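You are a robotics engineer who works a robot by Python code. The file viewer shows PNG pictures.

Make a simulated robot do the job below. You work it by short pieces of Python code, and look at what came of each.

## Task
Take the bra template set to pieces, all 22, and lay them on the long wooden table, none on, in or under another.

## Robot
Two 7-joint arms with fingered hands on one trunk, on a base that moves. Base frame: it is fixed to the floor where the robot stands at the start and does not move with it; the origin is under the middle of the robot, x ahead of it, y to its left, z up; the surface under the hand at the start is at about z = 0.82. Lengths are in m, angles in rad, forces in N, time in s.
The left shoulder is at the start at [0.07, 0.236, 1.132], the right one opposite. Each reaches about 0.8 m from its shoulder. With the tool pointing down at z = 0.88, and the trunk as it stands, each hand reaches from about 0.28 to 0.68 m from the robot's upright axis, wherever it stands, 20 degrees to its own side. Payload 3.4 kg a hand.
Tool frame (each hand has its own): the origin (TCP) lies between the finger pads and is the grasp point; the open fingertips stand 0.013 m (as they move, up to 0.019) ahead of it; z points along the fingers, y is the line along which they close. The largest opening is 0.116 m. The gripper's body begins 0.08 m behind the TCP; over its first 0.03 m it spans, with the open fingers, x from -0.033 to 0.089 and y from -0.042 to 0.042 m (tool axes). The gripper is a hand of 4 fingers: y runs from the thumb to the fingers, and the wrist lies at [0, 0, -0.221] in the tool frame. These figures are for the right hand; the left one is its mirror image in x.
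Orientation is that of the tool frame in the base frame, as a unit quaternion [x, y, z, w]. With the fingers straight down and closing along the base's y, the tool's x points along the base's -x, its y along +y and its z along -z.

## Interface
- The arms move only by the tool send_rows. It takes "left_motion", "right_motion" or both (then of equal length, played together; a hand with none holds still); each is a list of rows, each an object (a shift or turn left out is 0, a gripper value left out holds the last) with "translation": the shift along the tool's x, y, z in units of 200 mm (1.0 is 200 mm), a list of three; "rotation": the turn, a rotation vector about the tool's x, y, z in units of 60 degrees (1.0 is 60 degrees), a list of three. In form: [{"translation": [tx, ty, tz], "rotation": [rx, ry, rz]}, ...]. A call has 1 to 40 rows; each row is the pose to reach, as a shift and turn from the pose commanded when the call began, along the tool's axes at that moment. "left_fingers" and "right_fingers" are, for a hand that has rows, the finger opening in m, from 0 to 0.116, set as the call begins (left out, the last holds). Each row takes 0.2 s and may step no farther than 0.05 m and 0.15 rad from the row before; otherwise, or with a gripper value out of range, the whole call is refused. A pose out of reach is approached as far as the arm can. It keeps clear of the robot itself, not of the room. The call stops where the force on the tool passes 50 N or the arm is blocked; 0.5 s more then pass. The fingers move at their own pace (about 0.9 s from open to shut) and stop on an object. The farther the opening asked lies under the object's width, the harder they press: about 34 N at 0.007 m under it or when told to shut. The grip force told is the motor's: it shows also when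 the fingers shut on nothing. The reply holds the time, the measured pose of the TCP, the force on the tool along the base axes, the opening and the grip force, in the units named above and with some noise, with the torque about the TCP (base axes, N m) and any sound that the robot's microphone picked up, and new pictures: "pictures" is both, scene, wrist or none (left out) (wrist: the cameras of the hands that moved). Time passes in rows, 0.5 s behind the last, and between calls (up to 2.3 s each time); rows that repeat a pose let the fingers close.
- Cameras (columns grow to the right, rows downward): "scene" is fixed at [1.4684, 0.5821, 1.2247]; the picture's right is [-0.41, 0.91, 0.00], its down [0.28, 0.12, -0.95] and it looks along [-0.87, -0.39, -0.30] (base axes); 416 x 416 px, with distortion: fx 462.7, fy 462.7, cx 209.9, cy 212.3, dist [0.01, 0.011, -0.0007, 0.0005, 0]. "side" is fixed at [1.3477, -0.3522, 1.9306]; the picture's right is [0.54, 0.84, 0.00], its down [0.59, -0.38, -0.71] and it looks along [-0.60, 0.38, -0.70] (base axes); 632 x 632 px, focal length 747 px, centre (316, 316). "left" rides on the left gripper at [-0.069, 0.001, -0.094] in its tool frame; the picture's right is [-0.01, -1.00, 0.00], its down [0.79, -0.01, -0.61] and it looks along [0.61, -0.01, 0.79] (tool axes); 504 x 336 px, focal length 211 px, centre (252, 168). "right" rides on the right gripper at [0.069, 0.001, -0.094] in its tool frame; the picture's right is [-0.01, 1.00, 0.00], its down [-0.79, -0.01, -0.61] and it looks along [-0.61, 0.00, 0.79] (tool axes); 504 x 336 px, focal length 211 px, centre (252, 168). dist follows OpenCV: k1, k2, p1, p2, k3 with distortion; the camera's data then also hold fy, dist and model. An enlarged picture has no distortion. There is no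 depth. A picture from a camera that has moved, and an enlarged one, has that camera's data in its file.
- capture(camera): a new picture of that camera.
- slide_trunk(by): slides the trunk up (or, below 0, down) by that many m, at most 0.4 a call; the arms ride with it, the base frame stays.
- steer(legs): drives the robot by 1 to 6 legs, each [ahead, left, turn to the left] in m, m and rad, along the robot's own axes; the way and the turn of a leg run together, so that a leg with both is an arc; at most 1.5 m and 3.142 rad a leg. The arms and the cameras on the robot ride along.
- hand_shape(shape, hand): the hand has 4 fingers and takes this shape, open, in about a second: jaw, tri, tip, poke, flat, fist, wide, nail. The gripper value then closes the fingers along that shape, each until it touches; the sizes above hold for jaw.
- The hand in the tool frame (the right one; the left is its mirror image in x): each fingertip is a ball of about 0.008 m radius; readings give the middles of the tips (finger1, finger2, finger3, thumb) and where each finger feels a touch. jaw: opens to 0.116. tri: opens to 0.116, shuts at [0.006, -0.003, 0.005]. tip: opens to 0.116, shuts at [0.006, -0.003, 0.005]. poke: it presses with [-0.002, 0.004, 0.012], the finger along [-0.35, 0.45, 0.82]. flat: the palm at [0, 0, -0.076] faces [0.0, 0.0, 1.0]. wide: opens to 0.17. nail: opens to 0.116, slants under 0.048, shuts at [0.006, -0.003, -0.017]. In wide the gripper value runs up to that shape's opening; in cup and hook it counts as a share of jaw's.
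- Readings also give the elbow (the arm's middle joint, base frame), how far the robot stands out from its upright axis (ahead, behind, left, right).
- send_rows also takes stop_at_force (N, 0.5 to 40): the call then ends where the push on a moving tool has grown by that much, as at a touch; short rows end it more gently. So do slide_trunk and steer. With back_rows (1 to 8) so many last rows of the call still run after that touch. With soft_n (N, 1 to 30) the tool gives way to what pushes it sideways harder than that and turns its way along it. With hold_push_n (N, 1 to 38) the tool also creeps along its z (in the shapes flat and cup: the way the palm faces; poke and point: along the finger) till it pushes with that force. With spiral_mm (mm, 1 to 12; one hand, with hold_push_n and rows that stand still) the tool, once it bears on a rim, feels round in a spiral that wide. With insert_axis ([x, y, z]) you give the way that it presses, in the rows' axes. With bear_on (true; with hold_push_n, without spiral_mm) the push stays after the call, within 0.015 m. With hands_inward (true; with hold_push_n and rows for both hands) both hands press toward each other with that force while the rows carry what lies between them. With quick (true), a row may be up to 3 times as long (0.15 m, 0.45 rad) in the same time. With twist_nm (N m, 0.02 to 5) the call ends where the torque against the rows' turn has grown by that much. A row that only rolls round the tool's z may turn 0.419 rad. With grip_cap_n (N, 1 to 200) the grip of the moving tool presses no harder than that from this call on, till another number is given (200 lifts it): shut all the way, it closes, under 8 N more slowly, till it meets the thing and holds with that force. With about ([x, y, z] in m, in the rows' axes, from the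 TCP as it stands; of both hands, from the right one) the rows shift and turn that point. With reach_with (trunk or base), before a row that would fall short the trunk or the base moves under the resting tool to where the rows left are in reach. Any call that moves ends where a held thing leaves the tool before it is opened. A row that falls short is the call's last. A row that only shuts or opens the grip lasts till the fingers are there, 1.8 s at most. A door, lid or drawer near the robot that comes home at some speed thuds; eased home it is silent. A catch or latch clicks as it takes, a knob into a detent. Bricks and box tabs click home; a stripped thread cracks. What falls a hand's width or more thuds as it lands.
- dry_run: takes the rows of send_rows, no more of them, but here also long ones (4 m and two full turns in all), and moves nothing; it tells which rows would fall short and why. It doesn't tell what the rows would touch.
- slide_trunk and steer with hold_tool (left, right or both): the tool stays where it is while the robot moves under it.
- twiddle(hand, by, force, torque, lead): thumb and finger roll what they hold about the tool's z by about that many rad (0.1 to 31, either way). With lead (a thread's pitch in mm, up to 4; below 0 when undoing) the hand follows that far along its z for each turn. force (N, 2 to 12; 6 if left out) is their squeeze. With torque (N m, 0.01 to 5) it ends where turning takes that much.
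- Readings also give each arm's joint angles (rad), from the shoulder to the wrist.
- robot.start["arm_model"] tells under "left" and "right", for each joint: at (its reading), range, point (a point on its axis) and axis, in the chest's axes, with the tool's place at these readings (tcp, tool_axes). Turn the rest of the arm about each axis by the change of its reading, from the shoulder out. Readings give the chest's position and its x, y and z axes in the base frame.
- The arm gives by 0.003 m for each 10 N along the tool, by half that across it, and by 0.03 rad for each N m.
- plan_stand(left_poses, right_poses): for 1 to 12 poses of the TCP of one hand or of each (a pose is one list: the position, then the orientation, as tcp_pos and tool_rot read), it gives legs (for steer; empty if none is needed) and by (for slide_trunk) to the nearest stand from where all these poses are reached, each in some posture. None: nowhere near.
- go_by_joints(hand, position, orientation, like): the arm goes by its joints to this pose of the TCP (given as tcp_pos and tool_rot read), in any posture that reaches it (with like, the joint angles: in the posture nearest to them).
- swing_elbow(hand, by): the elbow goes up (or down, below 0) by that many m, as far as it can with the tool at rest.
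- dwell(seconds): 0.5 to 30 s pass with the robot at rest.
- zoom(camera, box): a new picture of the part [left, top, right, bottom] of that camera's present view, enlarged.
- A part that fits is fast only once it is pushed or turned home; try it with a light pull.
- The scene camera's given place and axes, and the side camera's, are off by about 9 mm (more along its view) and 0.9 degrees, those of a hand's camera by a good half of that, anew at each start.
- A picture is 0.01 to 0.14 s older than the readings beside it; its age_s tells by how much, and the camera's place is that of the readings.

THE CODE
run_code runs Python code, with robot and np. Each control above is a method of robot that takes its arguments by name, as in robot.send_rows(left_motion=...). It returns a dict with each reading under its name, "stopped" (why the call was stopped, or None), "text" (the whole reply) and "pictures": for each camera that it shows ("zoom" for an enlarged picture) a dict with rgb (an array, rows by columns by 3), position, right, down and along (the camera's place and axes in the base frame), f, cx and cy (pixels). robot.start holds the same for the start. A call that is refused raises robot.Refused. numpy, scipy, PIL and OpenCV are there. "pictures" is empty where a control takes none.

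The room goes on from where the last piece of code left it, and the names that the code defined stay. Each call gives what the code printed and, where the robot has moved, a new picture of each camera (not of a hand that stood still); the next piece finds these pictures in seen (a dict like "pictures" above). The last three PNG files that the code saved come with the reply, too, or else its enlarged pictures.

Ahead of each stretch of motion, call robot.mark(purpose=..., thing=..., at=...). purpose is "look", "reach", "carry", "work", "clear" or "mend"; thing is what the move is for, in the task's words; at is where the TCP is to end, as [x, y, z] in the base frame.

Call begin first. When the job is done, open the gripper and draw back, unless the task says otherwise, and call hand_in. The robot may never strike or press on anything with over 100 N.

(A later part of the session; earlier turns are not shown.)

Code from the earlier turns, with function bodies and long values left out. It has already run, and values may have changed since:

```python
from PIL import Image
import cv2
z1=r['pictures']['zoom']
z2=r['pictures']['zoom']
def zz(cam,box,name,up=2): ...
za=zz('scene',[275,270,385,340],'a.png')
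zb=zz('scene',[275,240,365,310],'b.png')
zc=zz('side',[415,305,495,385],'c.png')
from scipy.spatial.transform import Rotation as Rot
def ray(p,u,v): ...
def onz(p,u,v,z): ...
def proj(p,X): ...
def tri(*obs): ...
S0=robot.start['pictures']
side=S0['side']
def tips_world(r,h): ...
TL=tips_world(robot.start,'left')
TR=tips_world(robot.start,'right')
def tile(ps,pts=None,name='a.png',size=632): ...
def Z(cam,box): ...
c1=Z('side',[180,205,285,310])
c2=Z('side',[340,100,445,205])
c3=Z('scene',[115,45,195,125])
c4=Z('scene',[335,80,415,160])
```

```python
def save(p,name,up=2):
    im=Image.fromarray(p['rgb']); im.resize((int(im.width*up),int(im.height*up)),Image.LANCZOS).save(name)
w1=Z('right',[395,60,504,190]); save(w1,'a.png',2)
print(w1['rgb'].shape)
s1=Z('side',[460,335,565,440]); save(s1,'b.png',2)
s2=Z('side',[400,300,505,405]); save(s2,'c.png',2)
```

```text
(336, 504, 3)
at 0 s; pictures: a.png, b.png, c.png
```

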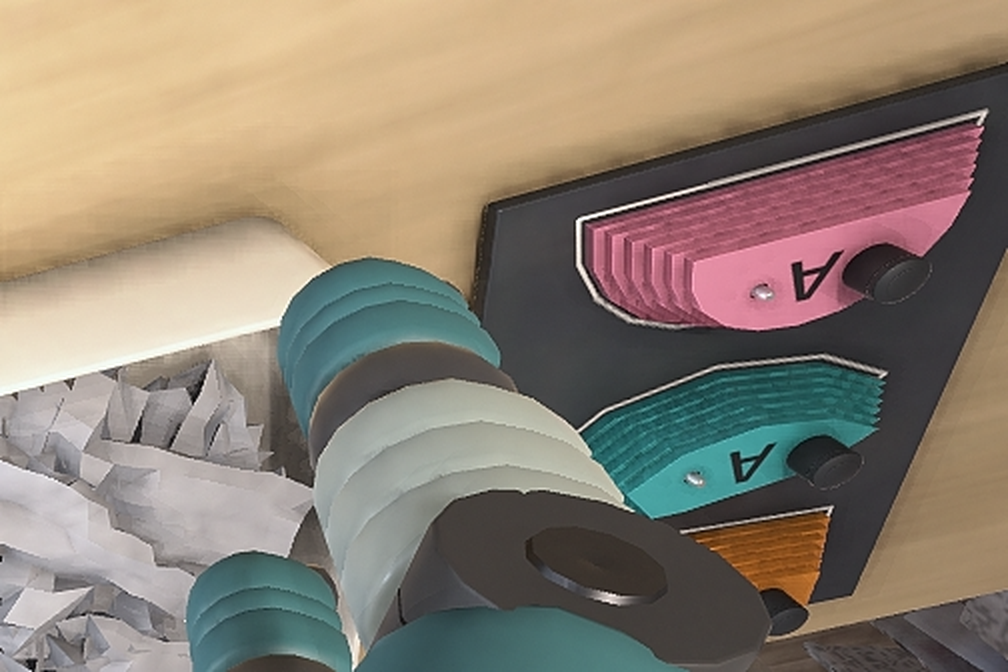

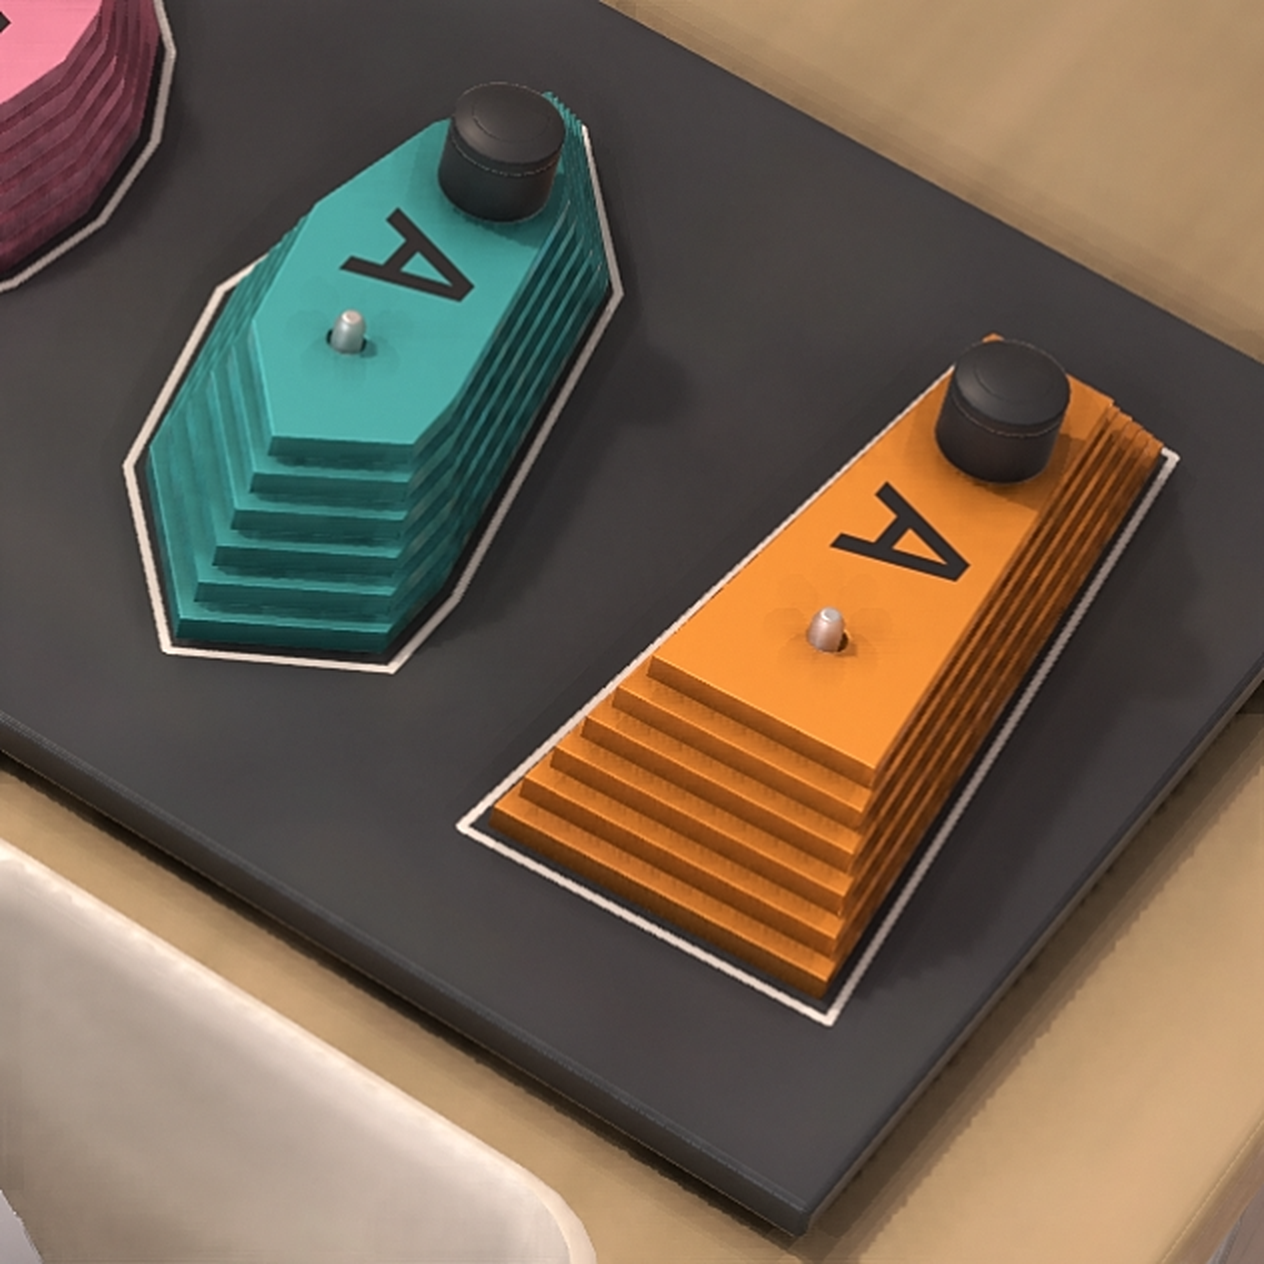

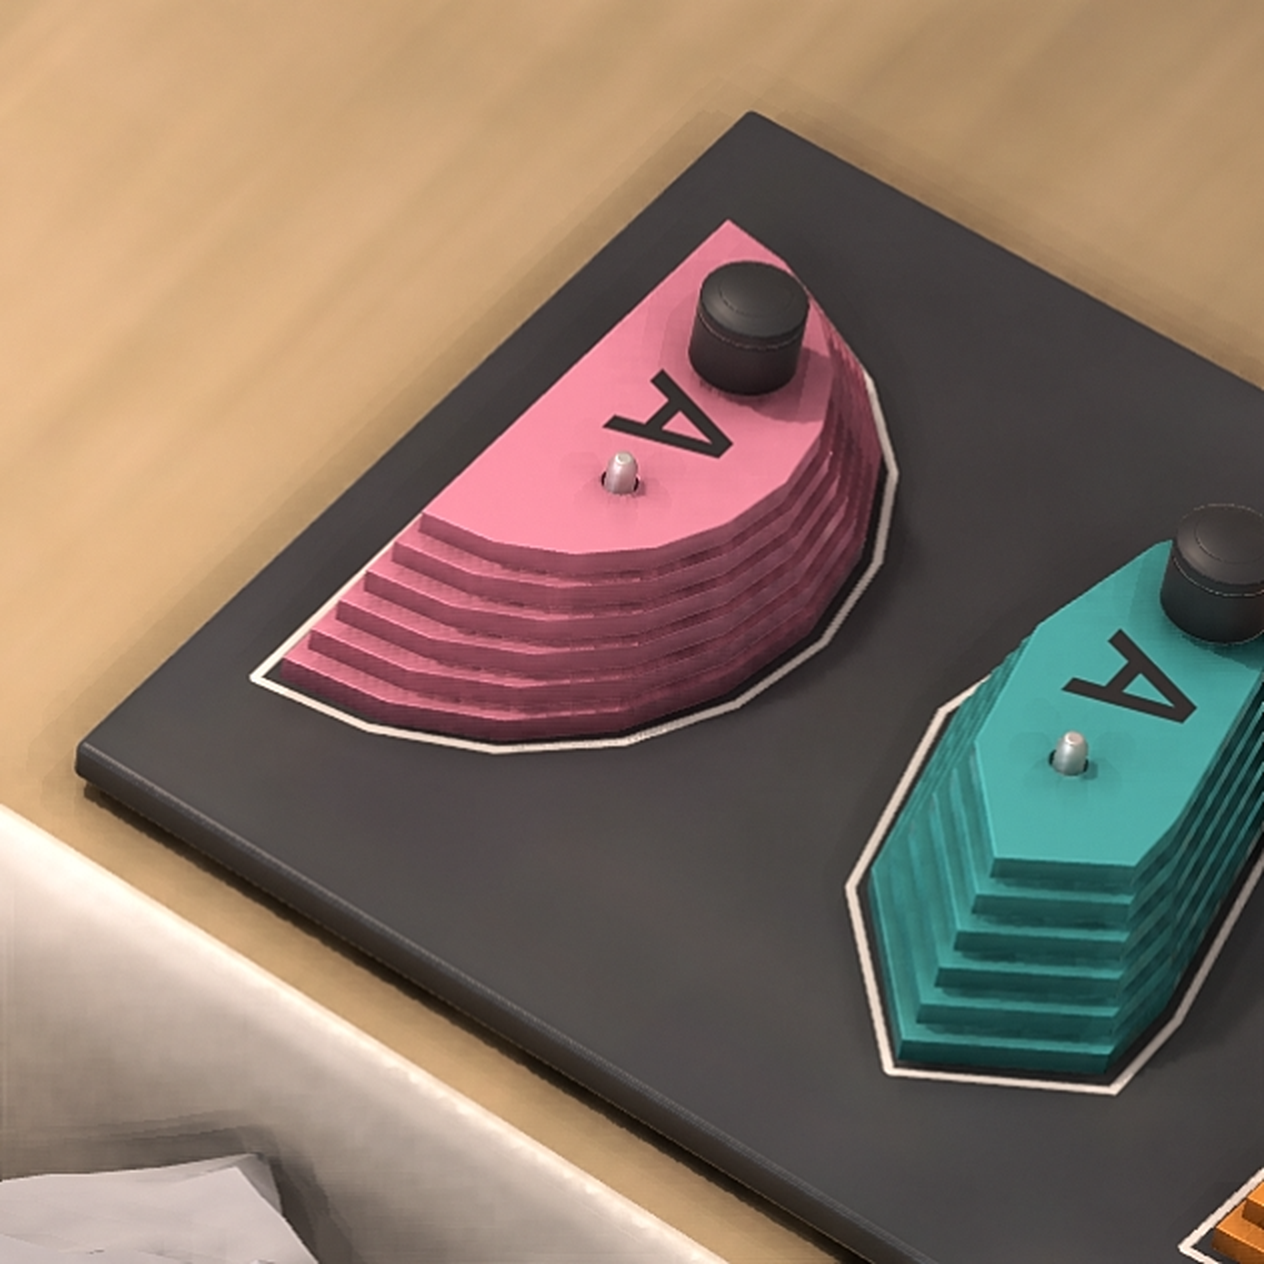

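```python
from scipy.optimize import least_squares
CAM={'side':np.zeros(6),'scene':np.zeros(6),'left':np.zeros(6),'right':np.zeros(6)}
def corr(p,cam,c=None):
    c=CAM[cam] if c is None else c
    M=np.c_[p['right'],p['down'],p['along']]
    U,_,Vt=np.linalg.svd(M);M=U@Vt
    M2=M@Rot.from_rotvec(c[:3]).as_matrix()
    q=dict(p);q['position']=np.array(p['position'])+M@c[3:];q['right'],q['down'],q['along']=M2.T
    return q
OBS=[] # (pic,cam,u,v,id or array,sigma_m)
def ob(p,cam,s,d,sig=0.0004):
    for k,(u,v) in d.items(): OBS.append((p,cam,u/s,v/s,k,sig))
KNOWN={}
for i in range(4): KNOWN['TL%d'%i]=TL[i];KNOWN['TR%d'%i]=TR[i]
ob(c1,'side',1,{'TR1':(577,346),'TR2':(131,526),'TR3':(66,444)},0.0012)
ob(c2,'side',1,{'TL0':(508,350),'TL1':(439,300),'TL2':(130,414),'TL3':(198,467)},0.0012)
ob(c3,'scene',1.5,{'TR2':(75,374),'TR3':(144,364),'TR1':(467,385),'TR0':(530,376)},0.0012)
ob(c4,'scene',1.5,{'TL0':(553,370),'TL3':(77,348)},0.0012)
ob(s2,'side',2,{'pinP':(623,458),'pinT':(1072,737),'P1':(421,513),'P2':(728,220),'oP1':(256,678),'bNR':(80,745),'bNL':(751,112),'AP':(733,449),'AT':(1195,716),'T1':(994,857),'T2':(1136,866),'oT1':(889,1073),'kP':(755,290)})
ob(s1,'side',2,{'pinT':(351,316),'pinO':(829,614),'O1':(651,657),'O2':(873,770),'O3':(1113,401),'oO1':(461,826),'oO2':(830,1021),'oO3':(1176,457),'AT':(473,292),'AO':(970,572),'T1':(272,436),'T2':(414,444),'oT1':(167,651),'bFR':(806,1214),'kT':(510,112),'kO':(1012,372)})
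ob(za,'scene',2,{'pinP':(279,21),'pinT':(289,171),'pinO':(299,355),'O1':(193,333),'O2':(218,421),'O3':(671,423),'oO1':(70,419),'oO2':(97,571),'oO3':(786,575),'oP1':(67,86),'oP2':(601,110),'oT1':(68,302),'oT5':(688,319),'P1':(167,5),'P2':(521,22),'T1':(178,190),'T2':(240,230),'bNL':(709,97),'kT':(487,135),'kO':(562,319)})
ob(zb,'scene',2,{'pinP':(340,210),'pinT':(352,393),'pinO':(367,619),'P1':(204,192),'P2':(636,211),'kP':(521,168)})
ob(z2,'scene',1,{'bNR':(38,120),'bFR':(31,319)},0.001)
ob(w1,'right',2,{'pinP':(768,294),'pinT':(699,480),'oP1':(580,220),'oP2':(986,112),'P1':(694,262),'P2':(970,194),'bNR':(487,208),'oT5':(885,374),'kP':(904,279),'kT':(838,470),'bFL':(852,594)},0.0008)
ob(z1,'side',1,{'bFL':(595,326)},0.001)
ob(S0['side'],'side',2,{'tNL':(691,405)},0.002)
ob(S0['left'],'left',1,{'tNL':(229,178)},0.002)
ob(S0['scene'],'scene',3,{'tNL':(1172,617)},0.003)
PTS={}
def BA(verbose=True):
    ids=sorted({o[4] for o in OBS if o[4] not in KNOWN and sum(1 for q in OBS if q[4]==o[4])>1})
    X0=[tri(*[(corr(o[0],o[1]),o[2],o[3]) for o in OBS if o[4]==k])[0] for k in ids]
    cams=list(CAM)
    use=[o for o in OBS if o[4] in KNOWN or o[4] in ids]
    def res(x):
        C={c:x[6*i:6*i+6] for i,c in enumerate(cams)};P=dict(zip(ids,x[24:].reshape(-1,3)));P.update(KNOWN)
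        out=[];cache={}
        for p,cam,u,v,k,s in use:
            if id(p) not in cache: cache[id(p)]=corr(p,cam,C[cam])
            q=cache[id(p)];d=np.linalg.norm(P[k]-q['position'])
            out+=list((proj(q,P[k])[0]-[u,v])*d/q['f']/s)
        for c in cams:
            k=1 if c in('side','scene') else 0.55
            out+=list(C[c][:3]/(0.01*k))+list(C[c][3:]/(np.array([0.005,0.005,0.009])*k))
        return np.array(out)
    s=least_squares(res,np.r_[np.concatenate([CAM[c] for c in cams]),np.ravel(X0)],loss='soft_l1',x_scale=0.01)
    for i,c in enumerate(cams): CAM[c]=s.x[6*i:6*i+6]
    PTS.update(dict(zip(ids,s.x[24:].reshape(-1,3))))
    r=res(s.x)
    if verbose:
        print(CAM)
        for k in ids: print(k,PTS[k])
        print([(o[1],o[4],r[2*i:2*i+2].round(1)) for i,o in enumerate(use) if abs(r[2*i:2*i+2]).max()>1.5])
BA()
```

```text
{'side': array([ 0.0025,  0.0044, -0.0007, -0.0031,  0.0042, -0.0008]), 'scene': array([-0.0061, -0.0018,  0.0084, -0.0003,  0.0114, -0.0037]), 'left': array([ 0.0014,  0.0008,  0.0001,  0.0004, -0.0008,  0.0003]), 'right': array([-0.0094,  0.0014,  0.0021, -0.0001,  0.0019, -0.0036])}
AT [ 1.3491 -0.3567  1.9282]
O1 [0.7988 0.4398 0.8549]
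O2 [0.8333 0.4533 0.8543]
O3 [0.7996 0.5382 0.8554]
P1 [0.6271 0.3912 0.8568]
P2 [0.6022 0.4779 0.8569]
T1 [0.7335 0.4203 0.8559]
T2 [0.7468 0.4381 0.8554]
bFL [0.8199 0.5996 0.824 ]
bFR [0.8757 0.4066 0.8238]
bNL [0.5621 0.5227 0.8267]
bNR [0.6176 0.3307 0.8265]
kO [0.7956 0.5149 0.8723]
kP [0.6284 0.4575 0.8733]
kT [0.7121 0.4861 0.8729]
oO1 [0.7931 0.4126 0.8253]
oO2 [0.8518 0.4343 0.8253]
oO3 [0.7984 0.5632 0.8254]
oP1 [0.622  0.3644 0.8273]
oP2 [0.5826 0.4977 0.8271]
oT1 [0.7415 0.3974 0.8259]
oT5 [0.6929 0.5323 0.8262]
pinO [0.8102 0.4648 0.8605]
pinP [0.6387 0.4227 0.8621]
pinT [0.7242 0.4438 0.8613]
tNL [0.1042 0.5356 0.8183]
[('right', 'oP1', array([-1.6, -0.5])), ('right', 'P1', array([-1.5, -1. ])), ('right', 'bNR', array([5.5, 0.3]))]
at 0 s; pictures: none, as the robot has not moved
```

```python
OBS[:]=[o for o in OBS if o[4] not in('AT','AP','AO') and not(o[1]=='right' and o[4]=='bNR')]
LEVEL=[['O1','O2','O3','P1','P2','T1','T2'],['oO1','oO2','oO3','oP1','oP2','oT1','oT5'],['pinO','pinP','pinT']]
def BA(verbose=True):
    ids=sorted({o[4] for o in OBS if o[4] not in KNOWN and sum(1 for q in OBS if q[4]==o[4])>1})
    X0=[tri(*[(corr(o[0],o[1]),o[2],o[3]) for o in OBS if o[4]==k])[0] for k in ids]
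    cams=list(CAM)
    use=[o for o in OBS if o[4] in KNOWN or o[4] in ids]
    def res(x):
        C={c:x[6*i:6*i+6] for i,c in enumerate(cams)};P=dict(zip(ids,x[24:].reshape(-1,3)));P.update(KNOWN)
        out=[];cache={}
        for p,cam,u,v,k,s in use:
            if id(p) not in cache: cache[id(p)]=corr(p,cam,C[cam])
            q=cache[id(p)];d=np.linalg.norm(P[k]-q['position'])
            out+=list((proj(q,P[k])[0]-[u,v])*d/q['f']/s)
        for c in cams:
            k=1 if c in('side','scene') else 0.55
            out+=list(C[c][:3]/(0.01*k))+list(C[c][3:]/(np.array([0.005,0.005,0.009])*k))
        for L in LEVEL:
            zs=np.array([P[k][2] for k in L]);out+=list((zs-zs.mean())/0.0002)
        return np.array(out)
    s=least_squares(res,np.r_[np.concatenate([CAM[c] for c in cams]),np.ravel(X0)],loss='soft_l1',x_scale=0.01)
    for i,c in enumerate(cams): CAM[c]=s.x[6*i:6*i+6]
    PTS.update(dict(zip(ids,s.x[24:].reshape(-1,3))))
    r=res(s.x)
    if verbose:
        print(CAM)
        for k in ids: print(k,PTS[k])
        print([(o[1],o[4],r[2*i:2*i+2].round(1)) for i,o in enumerate(use) if abs(r[2*i:2*i+2]).max()>1.5])
BA()
zt=np.mean([PTS[k][2] for k in LEVEL[0]]);zb_=np.mean([PTS[k][2] for k in LEVEL[1]]);print(zt,zb_)
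ea=PTS['bFR']-PTS['bNR']+PTS['bFL']-PTS['bNL'];ea[2]=0;ea/=np.linalg.norm(ea);eb=np.cross([0,0,1],ea);B0=np.mean([PTS[k] for k in('bFR','bNR','bFL','bNL')],0);B0[2]=0
print(ea,np.degrees(np.arctan2(ea[1],ea[0])),B0)
def ab(X): X=np.array(X)-B0; return np.array([X@ea,X@eb,X[2]])
q1=corr(s1,'side');q2=corr(s2,'side')
def outl(q,pts,z): return (np.array([ab(onz(q,u/2,v/2,z))[:2] for u,v in pts])*1000).round(1).tolist()
print('P top',outl(q2,[(421,513),(497,542),(575,554),(652,547),(725,524),(785,483),(822,429),(832,365),(822,312),(783,262),(728,220)],zt))
print('P outline',outl(q2,[(256,678),(371,728),(497,751),(627,743),(738,705),(826,643),(880,565),(896,473),(872,378)],zb_))
print('P bottom top',outl(q2,[(281,660),(382,706),(503,722)],zb_+0.005))
print('T top',outl(q1,[(272,436),(414,444),(460,394),(558,205),(548,93),(447,119),(313,207),(252,322)],zt))
print('T outline',outl(q1,[(167,651),(393,670),(458,600),(619,294),(585,128),(219,288),(127,467)],zb_))
print('O top',outl(q1,[(651,657),(873,770),(1113,401),(993,335)],zt))
print('O outl',outl(q1,[(461,826),(830,1021),(1176,457)],zb_))
for i,(a,b) in enumerate([((651,657),(873,770)),((617,688),(864,816)),((585,720),(855,858)),((553,750),(845,900)),((522,781),(837,940)),((493,808),(827,980))]):
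    print(i,outl(q1,[a,b],zt-i*(zt-zb_)/6))
for k in ('pinP','pinT','pinO','kP','kT','kO','bNR','bNL','bFR','bFL','tNL'): print(k,ab(PTS[k]))
qs=corr(side,'side')
for n,uv in dict(tFL=(627,340),nearedge=(0,461),faredge=(427,630)).items(): print(n,ab(onz(qs,*uv,0.817)))
for n,uv in dict(binNL=(375,356),binFL=(508,440),binNR=(70,625)).items(): print(n,ab(onz(qs,*uv,0.90)))
for n,uv in dict(louver1=(433,218),louver2=(524,137),cab=(572,99),door=(632,80),leg1=(402,230),leg2=(423,219),leg3=(278,180),leg4=(303,164),wheel=(620,575),tleg=(513,545),drawer=(0,345),drawer2=(70,290)).items(): print(n,onz(qs,*uv,0),ab(onz(qs,*uv,0)))
print('robot',ab([0,0,0]))
```

```text
{'side': array([ 0.0001,  0.0044, -0.0035, -0.0025,  0.0013, -0.0032]), 'scene': array([-0.0139,  0.0003,  0.0097, -0.003 ,  0.003 , -0.0048]), 'left': array([ 0.0018,  0.0002,  0.0002,  0.0001, -0.001 ,  0.0002]), 'right': array([-0.016 ,  0.0011,  0.0024, -0.0028,  0.0018, -0.0072])}
O1 [0.8011 0.4393 0.8582]
O2 [0.8357 0.4527 0.8581]
O3 [0.8014 0.5378 0.8582]
P1 [0.6287 0.391  0.8582]
P2 [0.6036 0.4778 0.8582]
T1 [0.7354 0.42   0.8582]
T2 [0.7489 0.4377 0.8582]
bFL [0.822  0.5988 0.8277]
bFR [0.8781 0.4061 0.8274]
bNL [0.5634 0.5228 0.8277]
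bNR [0.6194 0.3309 0.8281]
kO [0.7975 0.5144 0.8754]
kP [0.6299 0.4574 0.875 ]
kT [0.7139 0.4858 0.8753]
oO1 [0.7954 0.4122 0.8284]
oO2 [0.854  0.4339 0.8285]
oO3 [0.8003 0.5627 0.8284]
oP1 [0.6237 0.3643 0.8285]
oP2 [0.5841 0.4977 0.8284]
oT1 [0.7436 0.3971 0.8284]
oT5 [0.6949 0.5321 0.8284]
pinO [0.8123 0.4643 0.8637]
pinP [0.6404 0.4226 0.8637]
pinT [0.7262 0.4435 0.8637]
tNL [0.1024 0.5367 0.8154]
[]
0.8581973658002162 0.8284473307162913
[0.9598 0.2806 0.    ] 16.296672161270717 [0.7207 0.4647 0.    ]
P top [[-109.1, -45.2], [-96.1, -42.4], [-85.0, -36.2], [-76.4, -26.6], [-70.3, -14.3], [-68.0, -0.0], [-70.2, 14.5], [-77.0, 28.1], [-85.1, 37.5], [-96.5, 43.2], [-109.0, 45.5]]
P outline [[-121.5, -68.8], [-100.9, -65.4], [-82.4, -55.9], [-67.4, -40.3], [-58.3, -21.1], [-55.0, 0.2], [-57.9, 21.2], [-67.4, 41.1], [-82.7, 57.5]]
P bottom top [[-118.5, -66.9], [-100.2, -64.3], [-83.2, -54.1]]
T top [[1.6, -47.1], [19.4, -33.7], [19.3, -19.8], [9.8, 26.0], [-4.4, 46.7], [-13.7, 30.7], [-19.8, -0.6], [-13.7, -28.5]]
T outline [[3.1, -71.5], [32.2, -51.1], [32.3, -31.7], [17.7, 42.8], [-5.9, 71.8], [-32.6, 0.2], [-22.7, -42.9]]
O top [[69.9, -47.0], [107.0, -44.2], [98.0, 47.6], [76.8, 47.5]]
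O outl [[56.8, -71.2], [119.3, -66.7], [104.0, 71.5]]
0 [[69.9, -47.0], [107.0, -44.2]]
1 [[67.8, -51.7], [109.2, -48.8]]
2 [[66.0, -56.4], [111.1, -52.8]]
3 [[63.9, -60.8], [112.8, -56.9]]
4 [[62.1, -65.2], [114.6, -60.4]]
5 [[60.1, -68.8], [116.1, -64.1]]
pinP [-0.0889 -0.0179  0.8637]
pinT [-0.0007 -0.0219  0.8637]
pinO [ 0.0878 -0.0261  0.8637]
kP [-0.0892  0.0185  0.875 ]
kT [-0.0006  0.0222  0.8753]
kO [0.0877 0.0261 0.8754]
bNR [-0.1347 -0.1     0.8281]
bNL [-0.1347  0.1     0.8277]
bFR [ 0.1346 -0.1003  0.8274]
bFL [0.1348 0.1003 0.8277]
tNL [-0.5733  0.2426  0.8154]
tFL [0.1652 0.2579 0.817 ]
nearedge [-0.5409 -0.7565  0.817 ]
faredge [ 0.1993 -0.504   0.817 ]
binNL [-0.1547 -0.1832  0.9   ]
binFL [ 0.1306 -0.1858  0.9   ]
binNR [-0.163  -0.8579  0.9   ]
louver1 [-0.5174  1.4397  0.    ] [-0.9148  1.2833  0.    ]
louver2 [-0.7856  2.2217  0.    ] [-0.9528  2.1091  0.    ]
cab [-0.9256  2.6965  0.    ] [-0.9539  2.6041  0.    ]
door [-0.8999  3.1271  0.    ] [-0.8085  3.0102  0.    ]
leg1 [-0.5223  1.2788  0.    ] [-0.9646  1.1302  0.    ]
leg2 [-0.5346  1.3995  0.    ] [-0.9426  1.2495  0.    ]
leg3 [-1.108   1.0262  0.    ] [-1.5977  1.0521  0.    ]
leg4 [-1.1573  1.1893  0.    ] [-1.5992  1.2225  0.    ]
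wheel [1.0023 0.8631 0.    ] [0.3821 0.3034 0.    ]
tleg [0.7796 0.6783 0.    ] [0.1165 0.1885 0.    ]
drawer [-0.758  -0.3163  0.    ] [-1.6384 -0.3347  0.    ]
drawer2 [-0.9023 -0.011   0.    ] [-1.6913 -0.0011  0.    ]
robot [-0.8222 -0.2438  0.    ]
at 0 s; pictures: none, as the robot has not moved
```

```python
w2=Z('right',[350,150,504,336]); save(w2,'a.png',2)
w3=Z('side',[432,432,632,632]); save(w3,'b.png',1)
w4=Z('left',[0,100,300,336]); save(w4,'c.png',2)
```

```text
at 0 s; pictures: a.png, b.png, c.png
```

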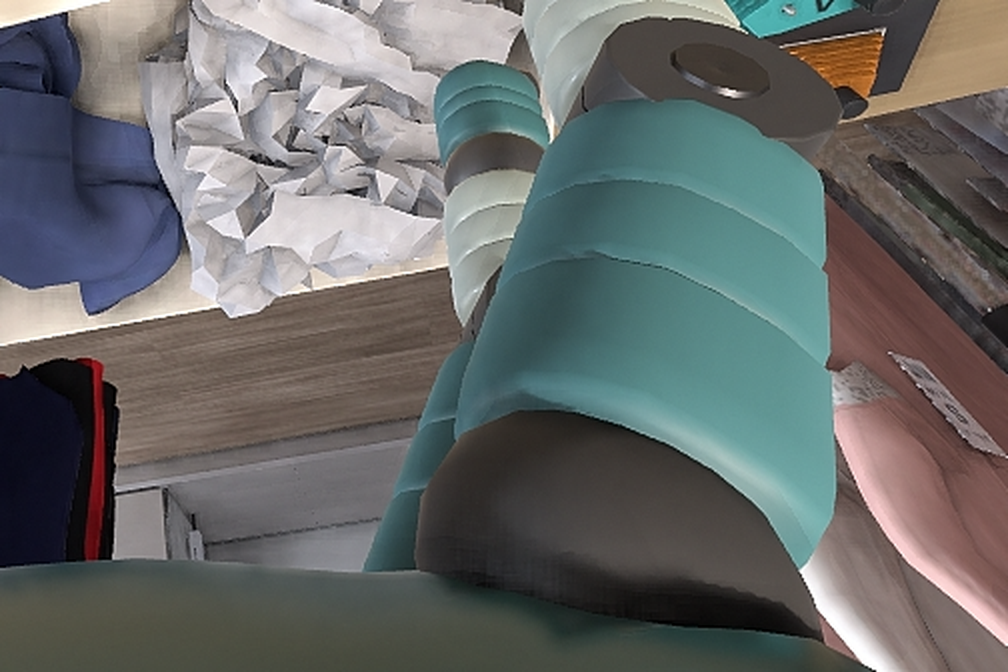

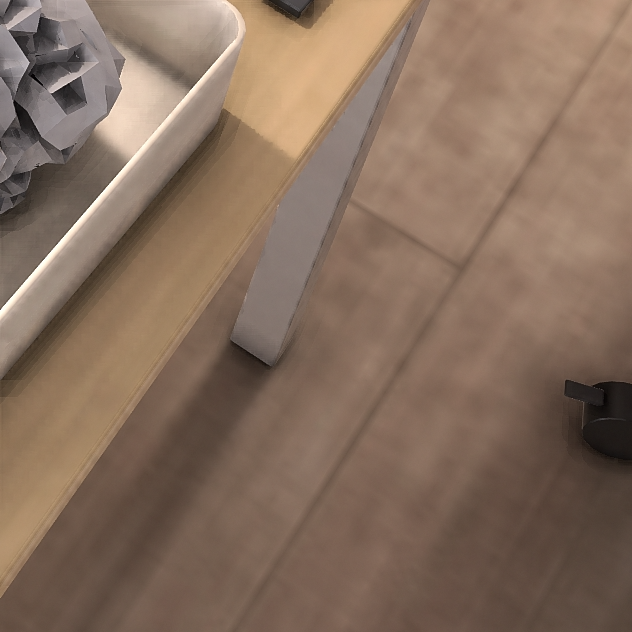

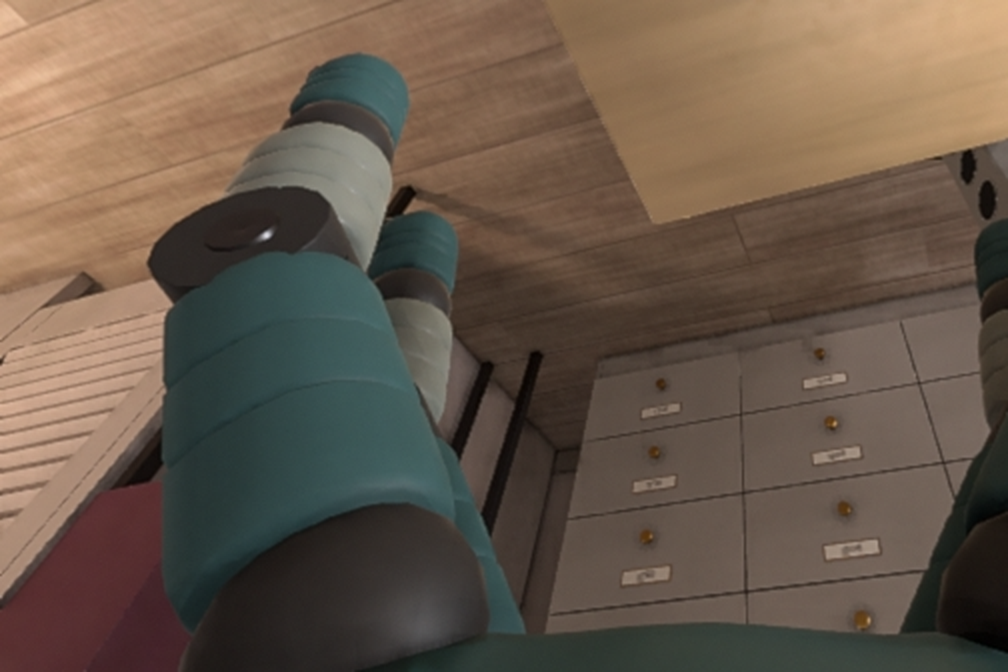

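```python
w5=Z('scene',[150,300,300,416]); save(w5,'a.png',2)
AM=robot.start['arm_model']
def fk(h,q):
    m=AM[h];R=np.eye(3);t=np.zeros(3);pts=[]
    for i in range(7):
        p=np.array(m['point'][i]);ax=np.array(m['axis'][i]);ax=ax/np.linalg.norm(ax)
        pts.append(R@p+t)
        Ri=Rot.from_rotvec(ax*(q[i]-m['at'][i])).as_matrix()
        t=t+R@(p-Ri@p);R=R@Ri
    return R@np.array(m['tcp'])+t,R@np.array(m['tool_axes']).T,pts
qsn=corr(w5,'scene')
print(w5['rgb'].shape)
import inspect
print([m for m in dir(robot) if not m.startswith('_')])
```

```text
(416, 416, 3)
['Refused', 'start']
at 0 s; pictures: a.png
```

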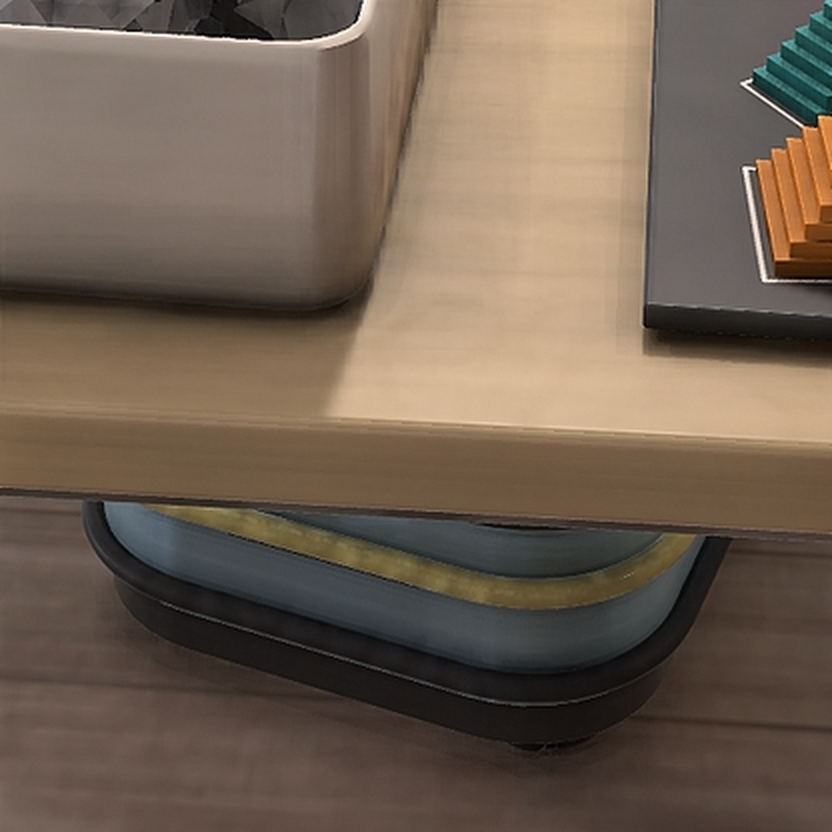

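```python
for uv in [(84,520),(110,575),(200,615),(480,695),(580,700),(660,665),(725,545)]:
    print(uv,onz(qsn,uv[0]/2,uv[1]/2,0.08))
for uv in [(0,290),(310,310),(365,290),(437,0)]:
    print('bin',ab(onz(qsn,uv[0]/2,uv[1]/2,0.818)))
TH=np.arctan2(ea[1],ea[0])
def W(a,b,z): return B0+ea*a+eb*b+np.array([0,0,z])
def Rdown(yaw): # tool down; tool x = -heading, y = left of heading
    return Rot.from_euler('z',yaw)*Rot.from_quat([0,1,0,0])
def ik(h,pos,R,q0,w=0.02,qref=None):
    m=AM[h];lo,hi=np.array(m['range']).T;qref=q0 if qref is None else qref
    def f(q):
        p,Rm,_=fk(h,q)
        return np.r_[(p-pos)*10,Rot.from_matrix(Rm@R.T).as_rotvec()*2,(q-qref)*w]
    s=least_squares(f,np.clip(q0,lo+0.01,hi-0.01),bounds=(lo,hi))
    p,Rm,pts=fk(h,s.x)
    return s.x,np.linalg.norm(p-pos),pts
def test(ra,rb,dh,pts,zc=1.132):
    hd=TH-np.pi/2+dh;c=W(ra,rb,zc);Rb=Rot.from_euler('z',hd)
    for a,b in pts:
        p=Rb.inv().apply(W(a,b,0.84)-c);R=(Rb.inv()*Rdown(TH-np.pi/2)).as_matrix()
        q,e,P=ik('right',p,R,np.array([0.9,1.2,-1.0,1.3,0.0,1.5,0.5]))
        print((a,b),p,'d=%.3f'%np.linalg.norm(P[5]-P[1]),q.round(2),round(e,4),P[3].round(2))
test(-0.09,0.49,0.2,[(0.088,0),(-0.088,0),(-0.52,-0.09),(-0.52,0.17),(-0.2,0.18),(-0.2,-0.1),(-0.05,0.18),(0.08,0.18)])
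```

```text
(84, 520) [ 0.1647 -0.2037  0.08  ]
(110, 575) [ 0.2092 -0.1587  0.08  ]
(200, 615) [ 0.2211 -0.0842  0.08  ]
(480, 695) [0.2182 0.1133 0.08  ]
(580, 700) [0.1973 0.1729 0.08  ]
(660, 665) [0.1463 0.2098 0.08  ]
(725, 545) [0.0134 0.2154 0.08  ]
bin [ 0.1339 -0.2836  0.818 ]
bin [ 0.1334 -0.1938  0.818 ]
bin [ 0.1213 -0.1796  0.818 ]
bin [-0.0672 -0.177   0.818 ]
(0.088, 0) [ 0.5156  0.0771 -0.292 ] d=0.552 [ 1.64 -0.23 -2.04  0.82 -1.18  1.28  2.74] 0.0 [ 0.33 -0.15  0.01]
(-0.088, 0) [ 0.4806 -0.0954 -0.292 ] d=0.443 [ 1.38  0.52 -1.54  1.6  -1.74  1.51  2.86] 0.0 [ 0.31 -0.35 -0.05]
(-0.52, -0.09) [ 0.483  -0.5367 -0.292 ] d=0.516 [ 1.24  1.21 -1.34  1.14 -1.64  1.45  1.69] 0.0 [ 0.18 -0.48 -0.03]
(-0.52, 0.17) [ 0.2282 -0.485  -0.292 ] d=0.303 [ 0.59  2.22 -1.23  2.25 -1.41  0.86  1.83] 0.0001 [-0.01 -0.47  0.13]
(-0.2, 0.18) [ 0.282  -0.1694 -0.292 ] d=0.251 [-0.7   2.57  0.41  2.45 -1.3   0.67  3.  ] 0.0111 [ 0.24 -0.38  0.16]
(-0.2, -0.1) [ 0.5564 -0.225  -0.292 ] d=0.494 [ 1.45  0.66 -1.61  1.3  -1.63  1.44  2.42] 0.0 [ 0.3  -0.38 -0.03]
(-0.05, 0.18) [ 0.3118 -0.0224 -0.292 ] d=0.327 [ 0.56  0.33 -0.98  2.15 -2.37  2.01  3.  ] 0.015 [ 0.22 -0.3  -0.22]
(0.08, 0.18) [ 0.3376  0.105  -0.292 ] d=0.443 [ 0.68 -0.18 -1.05  1.61 -2.56  2.01  3.  ] 0.0107 [ 0.25 -0.16 -0.2 ]
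at 0 s; pictures: none, as the robot has not moved
```

```python
YAW=TH-np.pi/2
def testL(ra,rb,dh,pts,zc=1.132,z=0.83):
    hd=YAW+dh;c=W(ra,rb,zc);Rb=Rot.from_euler('z',hd)
    for a,b in pts:
        p=Rb.inv().apply(W(a,b,z)-c);R=(Rb.inv()*Rdown(YAW)).as_matrix()
        q,e,P=ik('left',p,R,np.array([0.9,1.3,-0.9,1.5,-1.3,1.5,-0.5]))
        print((a,b),p.round(3),'d=%.3f'%np.linalg.norm(P[5]-P[1]),q.round(2),round(e,4),'elbow',ab(c+Rb.apply(P[3])).round(2))
print('A');testL(-0.30,0.52,0,[(0.088,0),(0,0),(-0.088,0),(0.11,0.18),(0,0.18),(-0.1,0.18),(-0.2,0.17),(-0.3,0.17),(-0.4,0.17),(-0.48,0.17),(-0.2,0.03),(-0.3,0.03)])
print('B');testL(-0.47,0.49,-0.25,[(0,0),(-0.088,0),(-0.2,0.03),(-0.35,0.03),(-0.51,0.03),(-0.2,-0.12),(-0.35,-0.12),(-0.51,-0.12),(-0.5,0.17)])
```

```text
A
(0.088, 0) [ 0.52   0.388 -0.302] d=0.485 [ 1.09  1.01 -1.14  1.36 -1.81  1.54 -1.27] 0.0 elbow [0.15 0.3  1.07]
(0, 0) [ 0.52   0.3   -0.302] d=0.464 [ 1.12  0.9  -1.18  1.48 -1.85  1.57 -1.04] 0.0 elbow [0.13 0.28 1.06]
(-0.088, 0) [ 0.52   0.212 -0.302] d=0.460 [ 1.16  0.72 -1.25  1.51 -1.87  1.59 -0.84] 0.0 elbow [0.09 0.24 1.05]
(0.11, 0.18) [ 0.34   0.41  -0.302] d=0.335 [ 0.76  1.71 -1.08  2.11 -1.65  1.24 -1.12] 0.0 elbow [0.21 0.45 1.15]
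(0, 0.18) [ 0.34   0.3   -0.302] d=0.292 [ 0.77  1.45 -1.05  2.29 -1.81  1.43 -0.74] 0.0 elbow [0.2 0.4 1.1]
(-0.1, 0.18) [ 0.34   0.2   -0.302] d=0.286 [ 0.88  1.09 -1.15  2.31 -1.93  1.62 -0.43] 0.0 elbow [0.17 0.33 1.05]
(-0.2, 0.17) [ 0.35   0.1   -0.302] d=0.323 [ 1.02  0.71 -1.3   2.16 -1.97  1.71 -0.2 ] 0.0 elbow [0.09 0.26 1.02]
(-0.3, 0.17) [ 0.35   0.    -0.302] d=0.376 [ 1.11  0.35 -1.41  1.93 -1.98  1.72 -0.05] 0.0 elbow [0.   0.21 1.02]
(-0.4, 0.17) [ 0.35  -0.1   -0.302] d=0.445 [ 1.18 -0.01 -1.47  1.59 -1.96  1.67 -0.01] 0.0 elbow [-0.1   0.2   1.03]
(-0.48, 0.17) [ 0.35  -0.18  -0.302] d=0.508 [ 1.23 -0.32 -1.51  1.21 -1.94  1.61 -0.06] 0.0 elbow [-0.18  0.22  1.05]
(-0.2, 0.03) [ 0.49   0.1   -0.302] d=0.451 [ 1.19  0.51 -1.32  1.56 -1.9   1.62 -0.56] 0.0 elbow [0.04 0.22 1.05]
(-0.3, 0.03) [ 0.49   0.    -0.302] d=0.490 [ 1.25  0.19 -1.39  1.33 -1.9   1.6  -0.47] 0.0 elbow [-0.04  0.19  1.05]
B
(0, 0) [ 0.358  0.577 -0.302] d=0.457 [ 0.76  1.67 -1.09  1.53 -1.48  1.25 -1.46] 0.0 elbow [0.   0.29 1.14]
(-0.088, 0) [ 0.38   0.491 -0.302] d=0.413 [ 0.77  1.61 -1.04  1.76 -1.59  1.3  -1.17] 0.0 elbow [0.   0.28 1.13]
(-0.2, 0.03) [ 0.379  0.375 -0.302] d=0.352 [ 0.78  1.5  -1.02  2.04 -1.73  1.38 -0.78] 0.0 elbow [-0.01  0.26  1.11]
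(-0.35, 0.03) [ 0.416  0.23  -0.302] d=0.358 [ 0.96  1.02 -1.14  2.01 -1.89  1.61 -0.41] 0.0 elbow [-0.08  0.17  1.05]
(-0.51, 0.03) [ 0.456  0.075 -0.302] d=0.427 [ 1.15  0.49 -1.32  1.69 -1.93  1.65 -0.19] 0.0 elbow [-0.22  0.11  1.04]
(-0.2, -0.12) [ 0.524  0.413 -0.302] d=0.497 [ 1.1   1.01 -1.13  1.28 -1.81  1.54 -1.1 ] 0.0 elbow [-0.09  0.16  1.07]
(-0.35, -0.12) [ 0.561  0.267 -0.302] d=0.502 [ 1.2   0.7  -1.24  1.25 -1.86  1.57 -0.82] 0.0 elbow [-0.16  0.12  1.06]
(-0.51, -0.12) [ 0.601  0.112 -0.302] d=0.553 [ 1.33  0.2  -1.36  0.81 -1.85  1.52 -0.72] 0.0001 elbow [-0.3   0.1   1.07]
(-0.5, 0.17) [ 0.317  0.05  -0.302] d=0.321 [ 1.01  0.53 -1.35  2.17 -2.02  1.76  0.22] 0.0 elbow [-0.2   0.13  1.01]
at 0 s; pictures: none, as the robot has not moved
```

```python
def short(r,h='left'):
    print('t',r['time'],'stopped',r['stopped'])
    print(h,'ab',ab(r[h+'_tcp_pos']),'F',r[h+'_ft_force'],'T',r[h+'_ft_torque'],'w',r[h+'_width'],'g',r[h+'_grasp_force'],'q',r[h+'_joint angles'])
robot.mark(purpose='reach',thing='bra template set',at=W(0.19,0.19,1.078).tolist())
d=W(-0.86,0.42,0)
r=robot.steer(legs=[[float(d[0]),float(d[1]),0.0]])
print(r['text'])
```

```text
time: 4.4
left_tcp_pos: [0.108, 1.1123, 1.0792]
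left_tool_rot: [0.003, 1.0, -0.001, -0.001]
left_ft_force: [0.0, 0.6, -0.6]
left_ft_torque: [-0.02, 0.0, -0.02]
left_width: 0.1157
left_grasp_force: 0.0
left_shape: jaw
left_fingertips: [[-0.0191, 0.0672, 0.0045], [0.0191, 0.0662, 0.0045], [0.0195, -0.0658, 0.0057], [-0.0194, -0.0654, 0.0046]]
left_joint angles: [0.44, 2.225, -0.367, 1.824, -0.965, 1.567, -1.583]
left_elbow: [-0.198, 1.0862, 1.2886]
right_tcp_pos: [0.3016, 0.642, 1.1539]
right_tool_rot: [0.002, 1.0, 0.0, -0.001]
right_ft_force: [0.0, 0.5, 0.5]
right_ft_torque: [0.02, 0.02, -0.04]
right_width: 0.1158
right_grasp_force: 0.0
right_shape: jaw
right_fingertips: [[0.0193, 0.0658, 0.005], [-0.0189, 0.0656, 0.0052], [-0.0191, -0.0663, 0.0055], [0.0195, -0.0663, 0.0042]]
right_joint angles: [2.122, -0.258, -1.84, 0.391, -0.984, 1.911, 2.248]
right_elbow: [0.0669, 0.4813, 1.2595]
trunk travel left (down, up): [-0.638, 0.302]
robot x, y, heading: [-0.2242, 0.6243, -0.009]
stands out: [0.579, 0.263, 0.565, 0.298]
chest position: [-0.2239, 0.6266, 1.1319]
chest axes: [[1.0, -0.0048, -0.002], [0.0048, 1.0, -0.0023], [0.002, 0.0023, 1.0]]
at 4 s; pictures: scene, right, left, side
```

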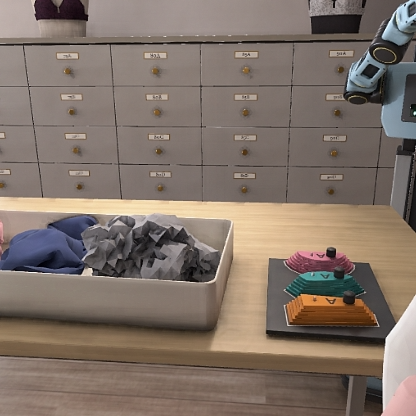

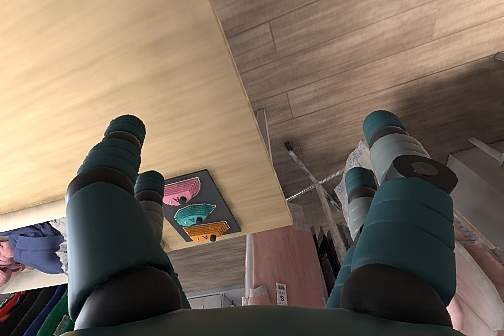

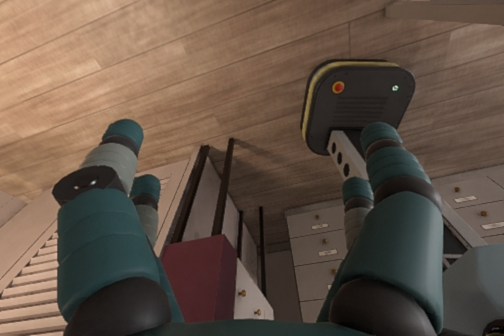

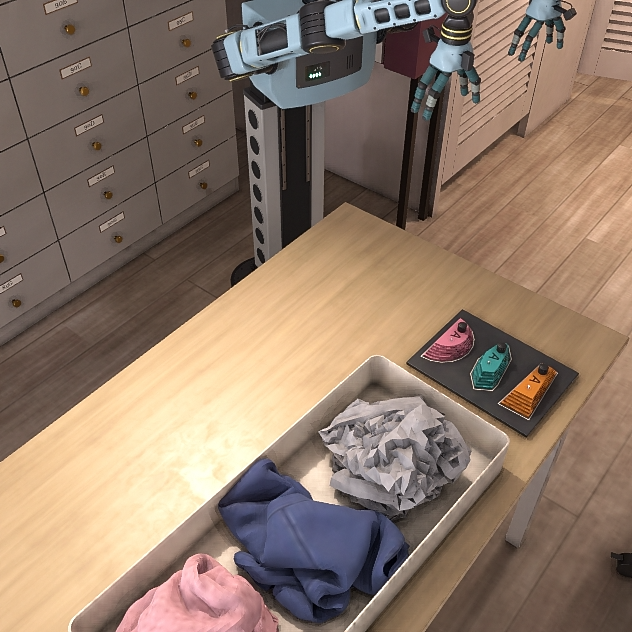

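```python
r1=r;seen1=dict(seen)
w6=Z('right',[230,110,504,336]); save(w6,'a.png',3)
w7=Z('right',[150,160,255,250]); save(w7,'b.png',2)
c5=Z('side',[395,25,500,130]);c6=Z('side',[490,0,595,105])
TL1=tips_world(r1,'left');TR1=tips_world(r1,'right')
tile([corr(c5,'side'),corr(c6,'side')],np.r_[TL1,TR1],'c.png',632)
q=corr(seen1['right'],'right')
for n,uv in dict(wheel=(288,146),wheel2=(498,57)).items(): print(n,ab(onz(q,*uv,0.03)))
q=corr(seen1['left'],'left')
for n,uv in dict(leg=(388,12),).items(): print(n,ab(onz(q,*uv,0.0)))
```

```text
wheel [0.3876 0.3135 0.03  ]
wheel2 [0.1723 1.4663 0.03  ]
leg [-0.5258  0.1917  0.    ]
at 4 s; pictures: a.png, b.png, c.png
```

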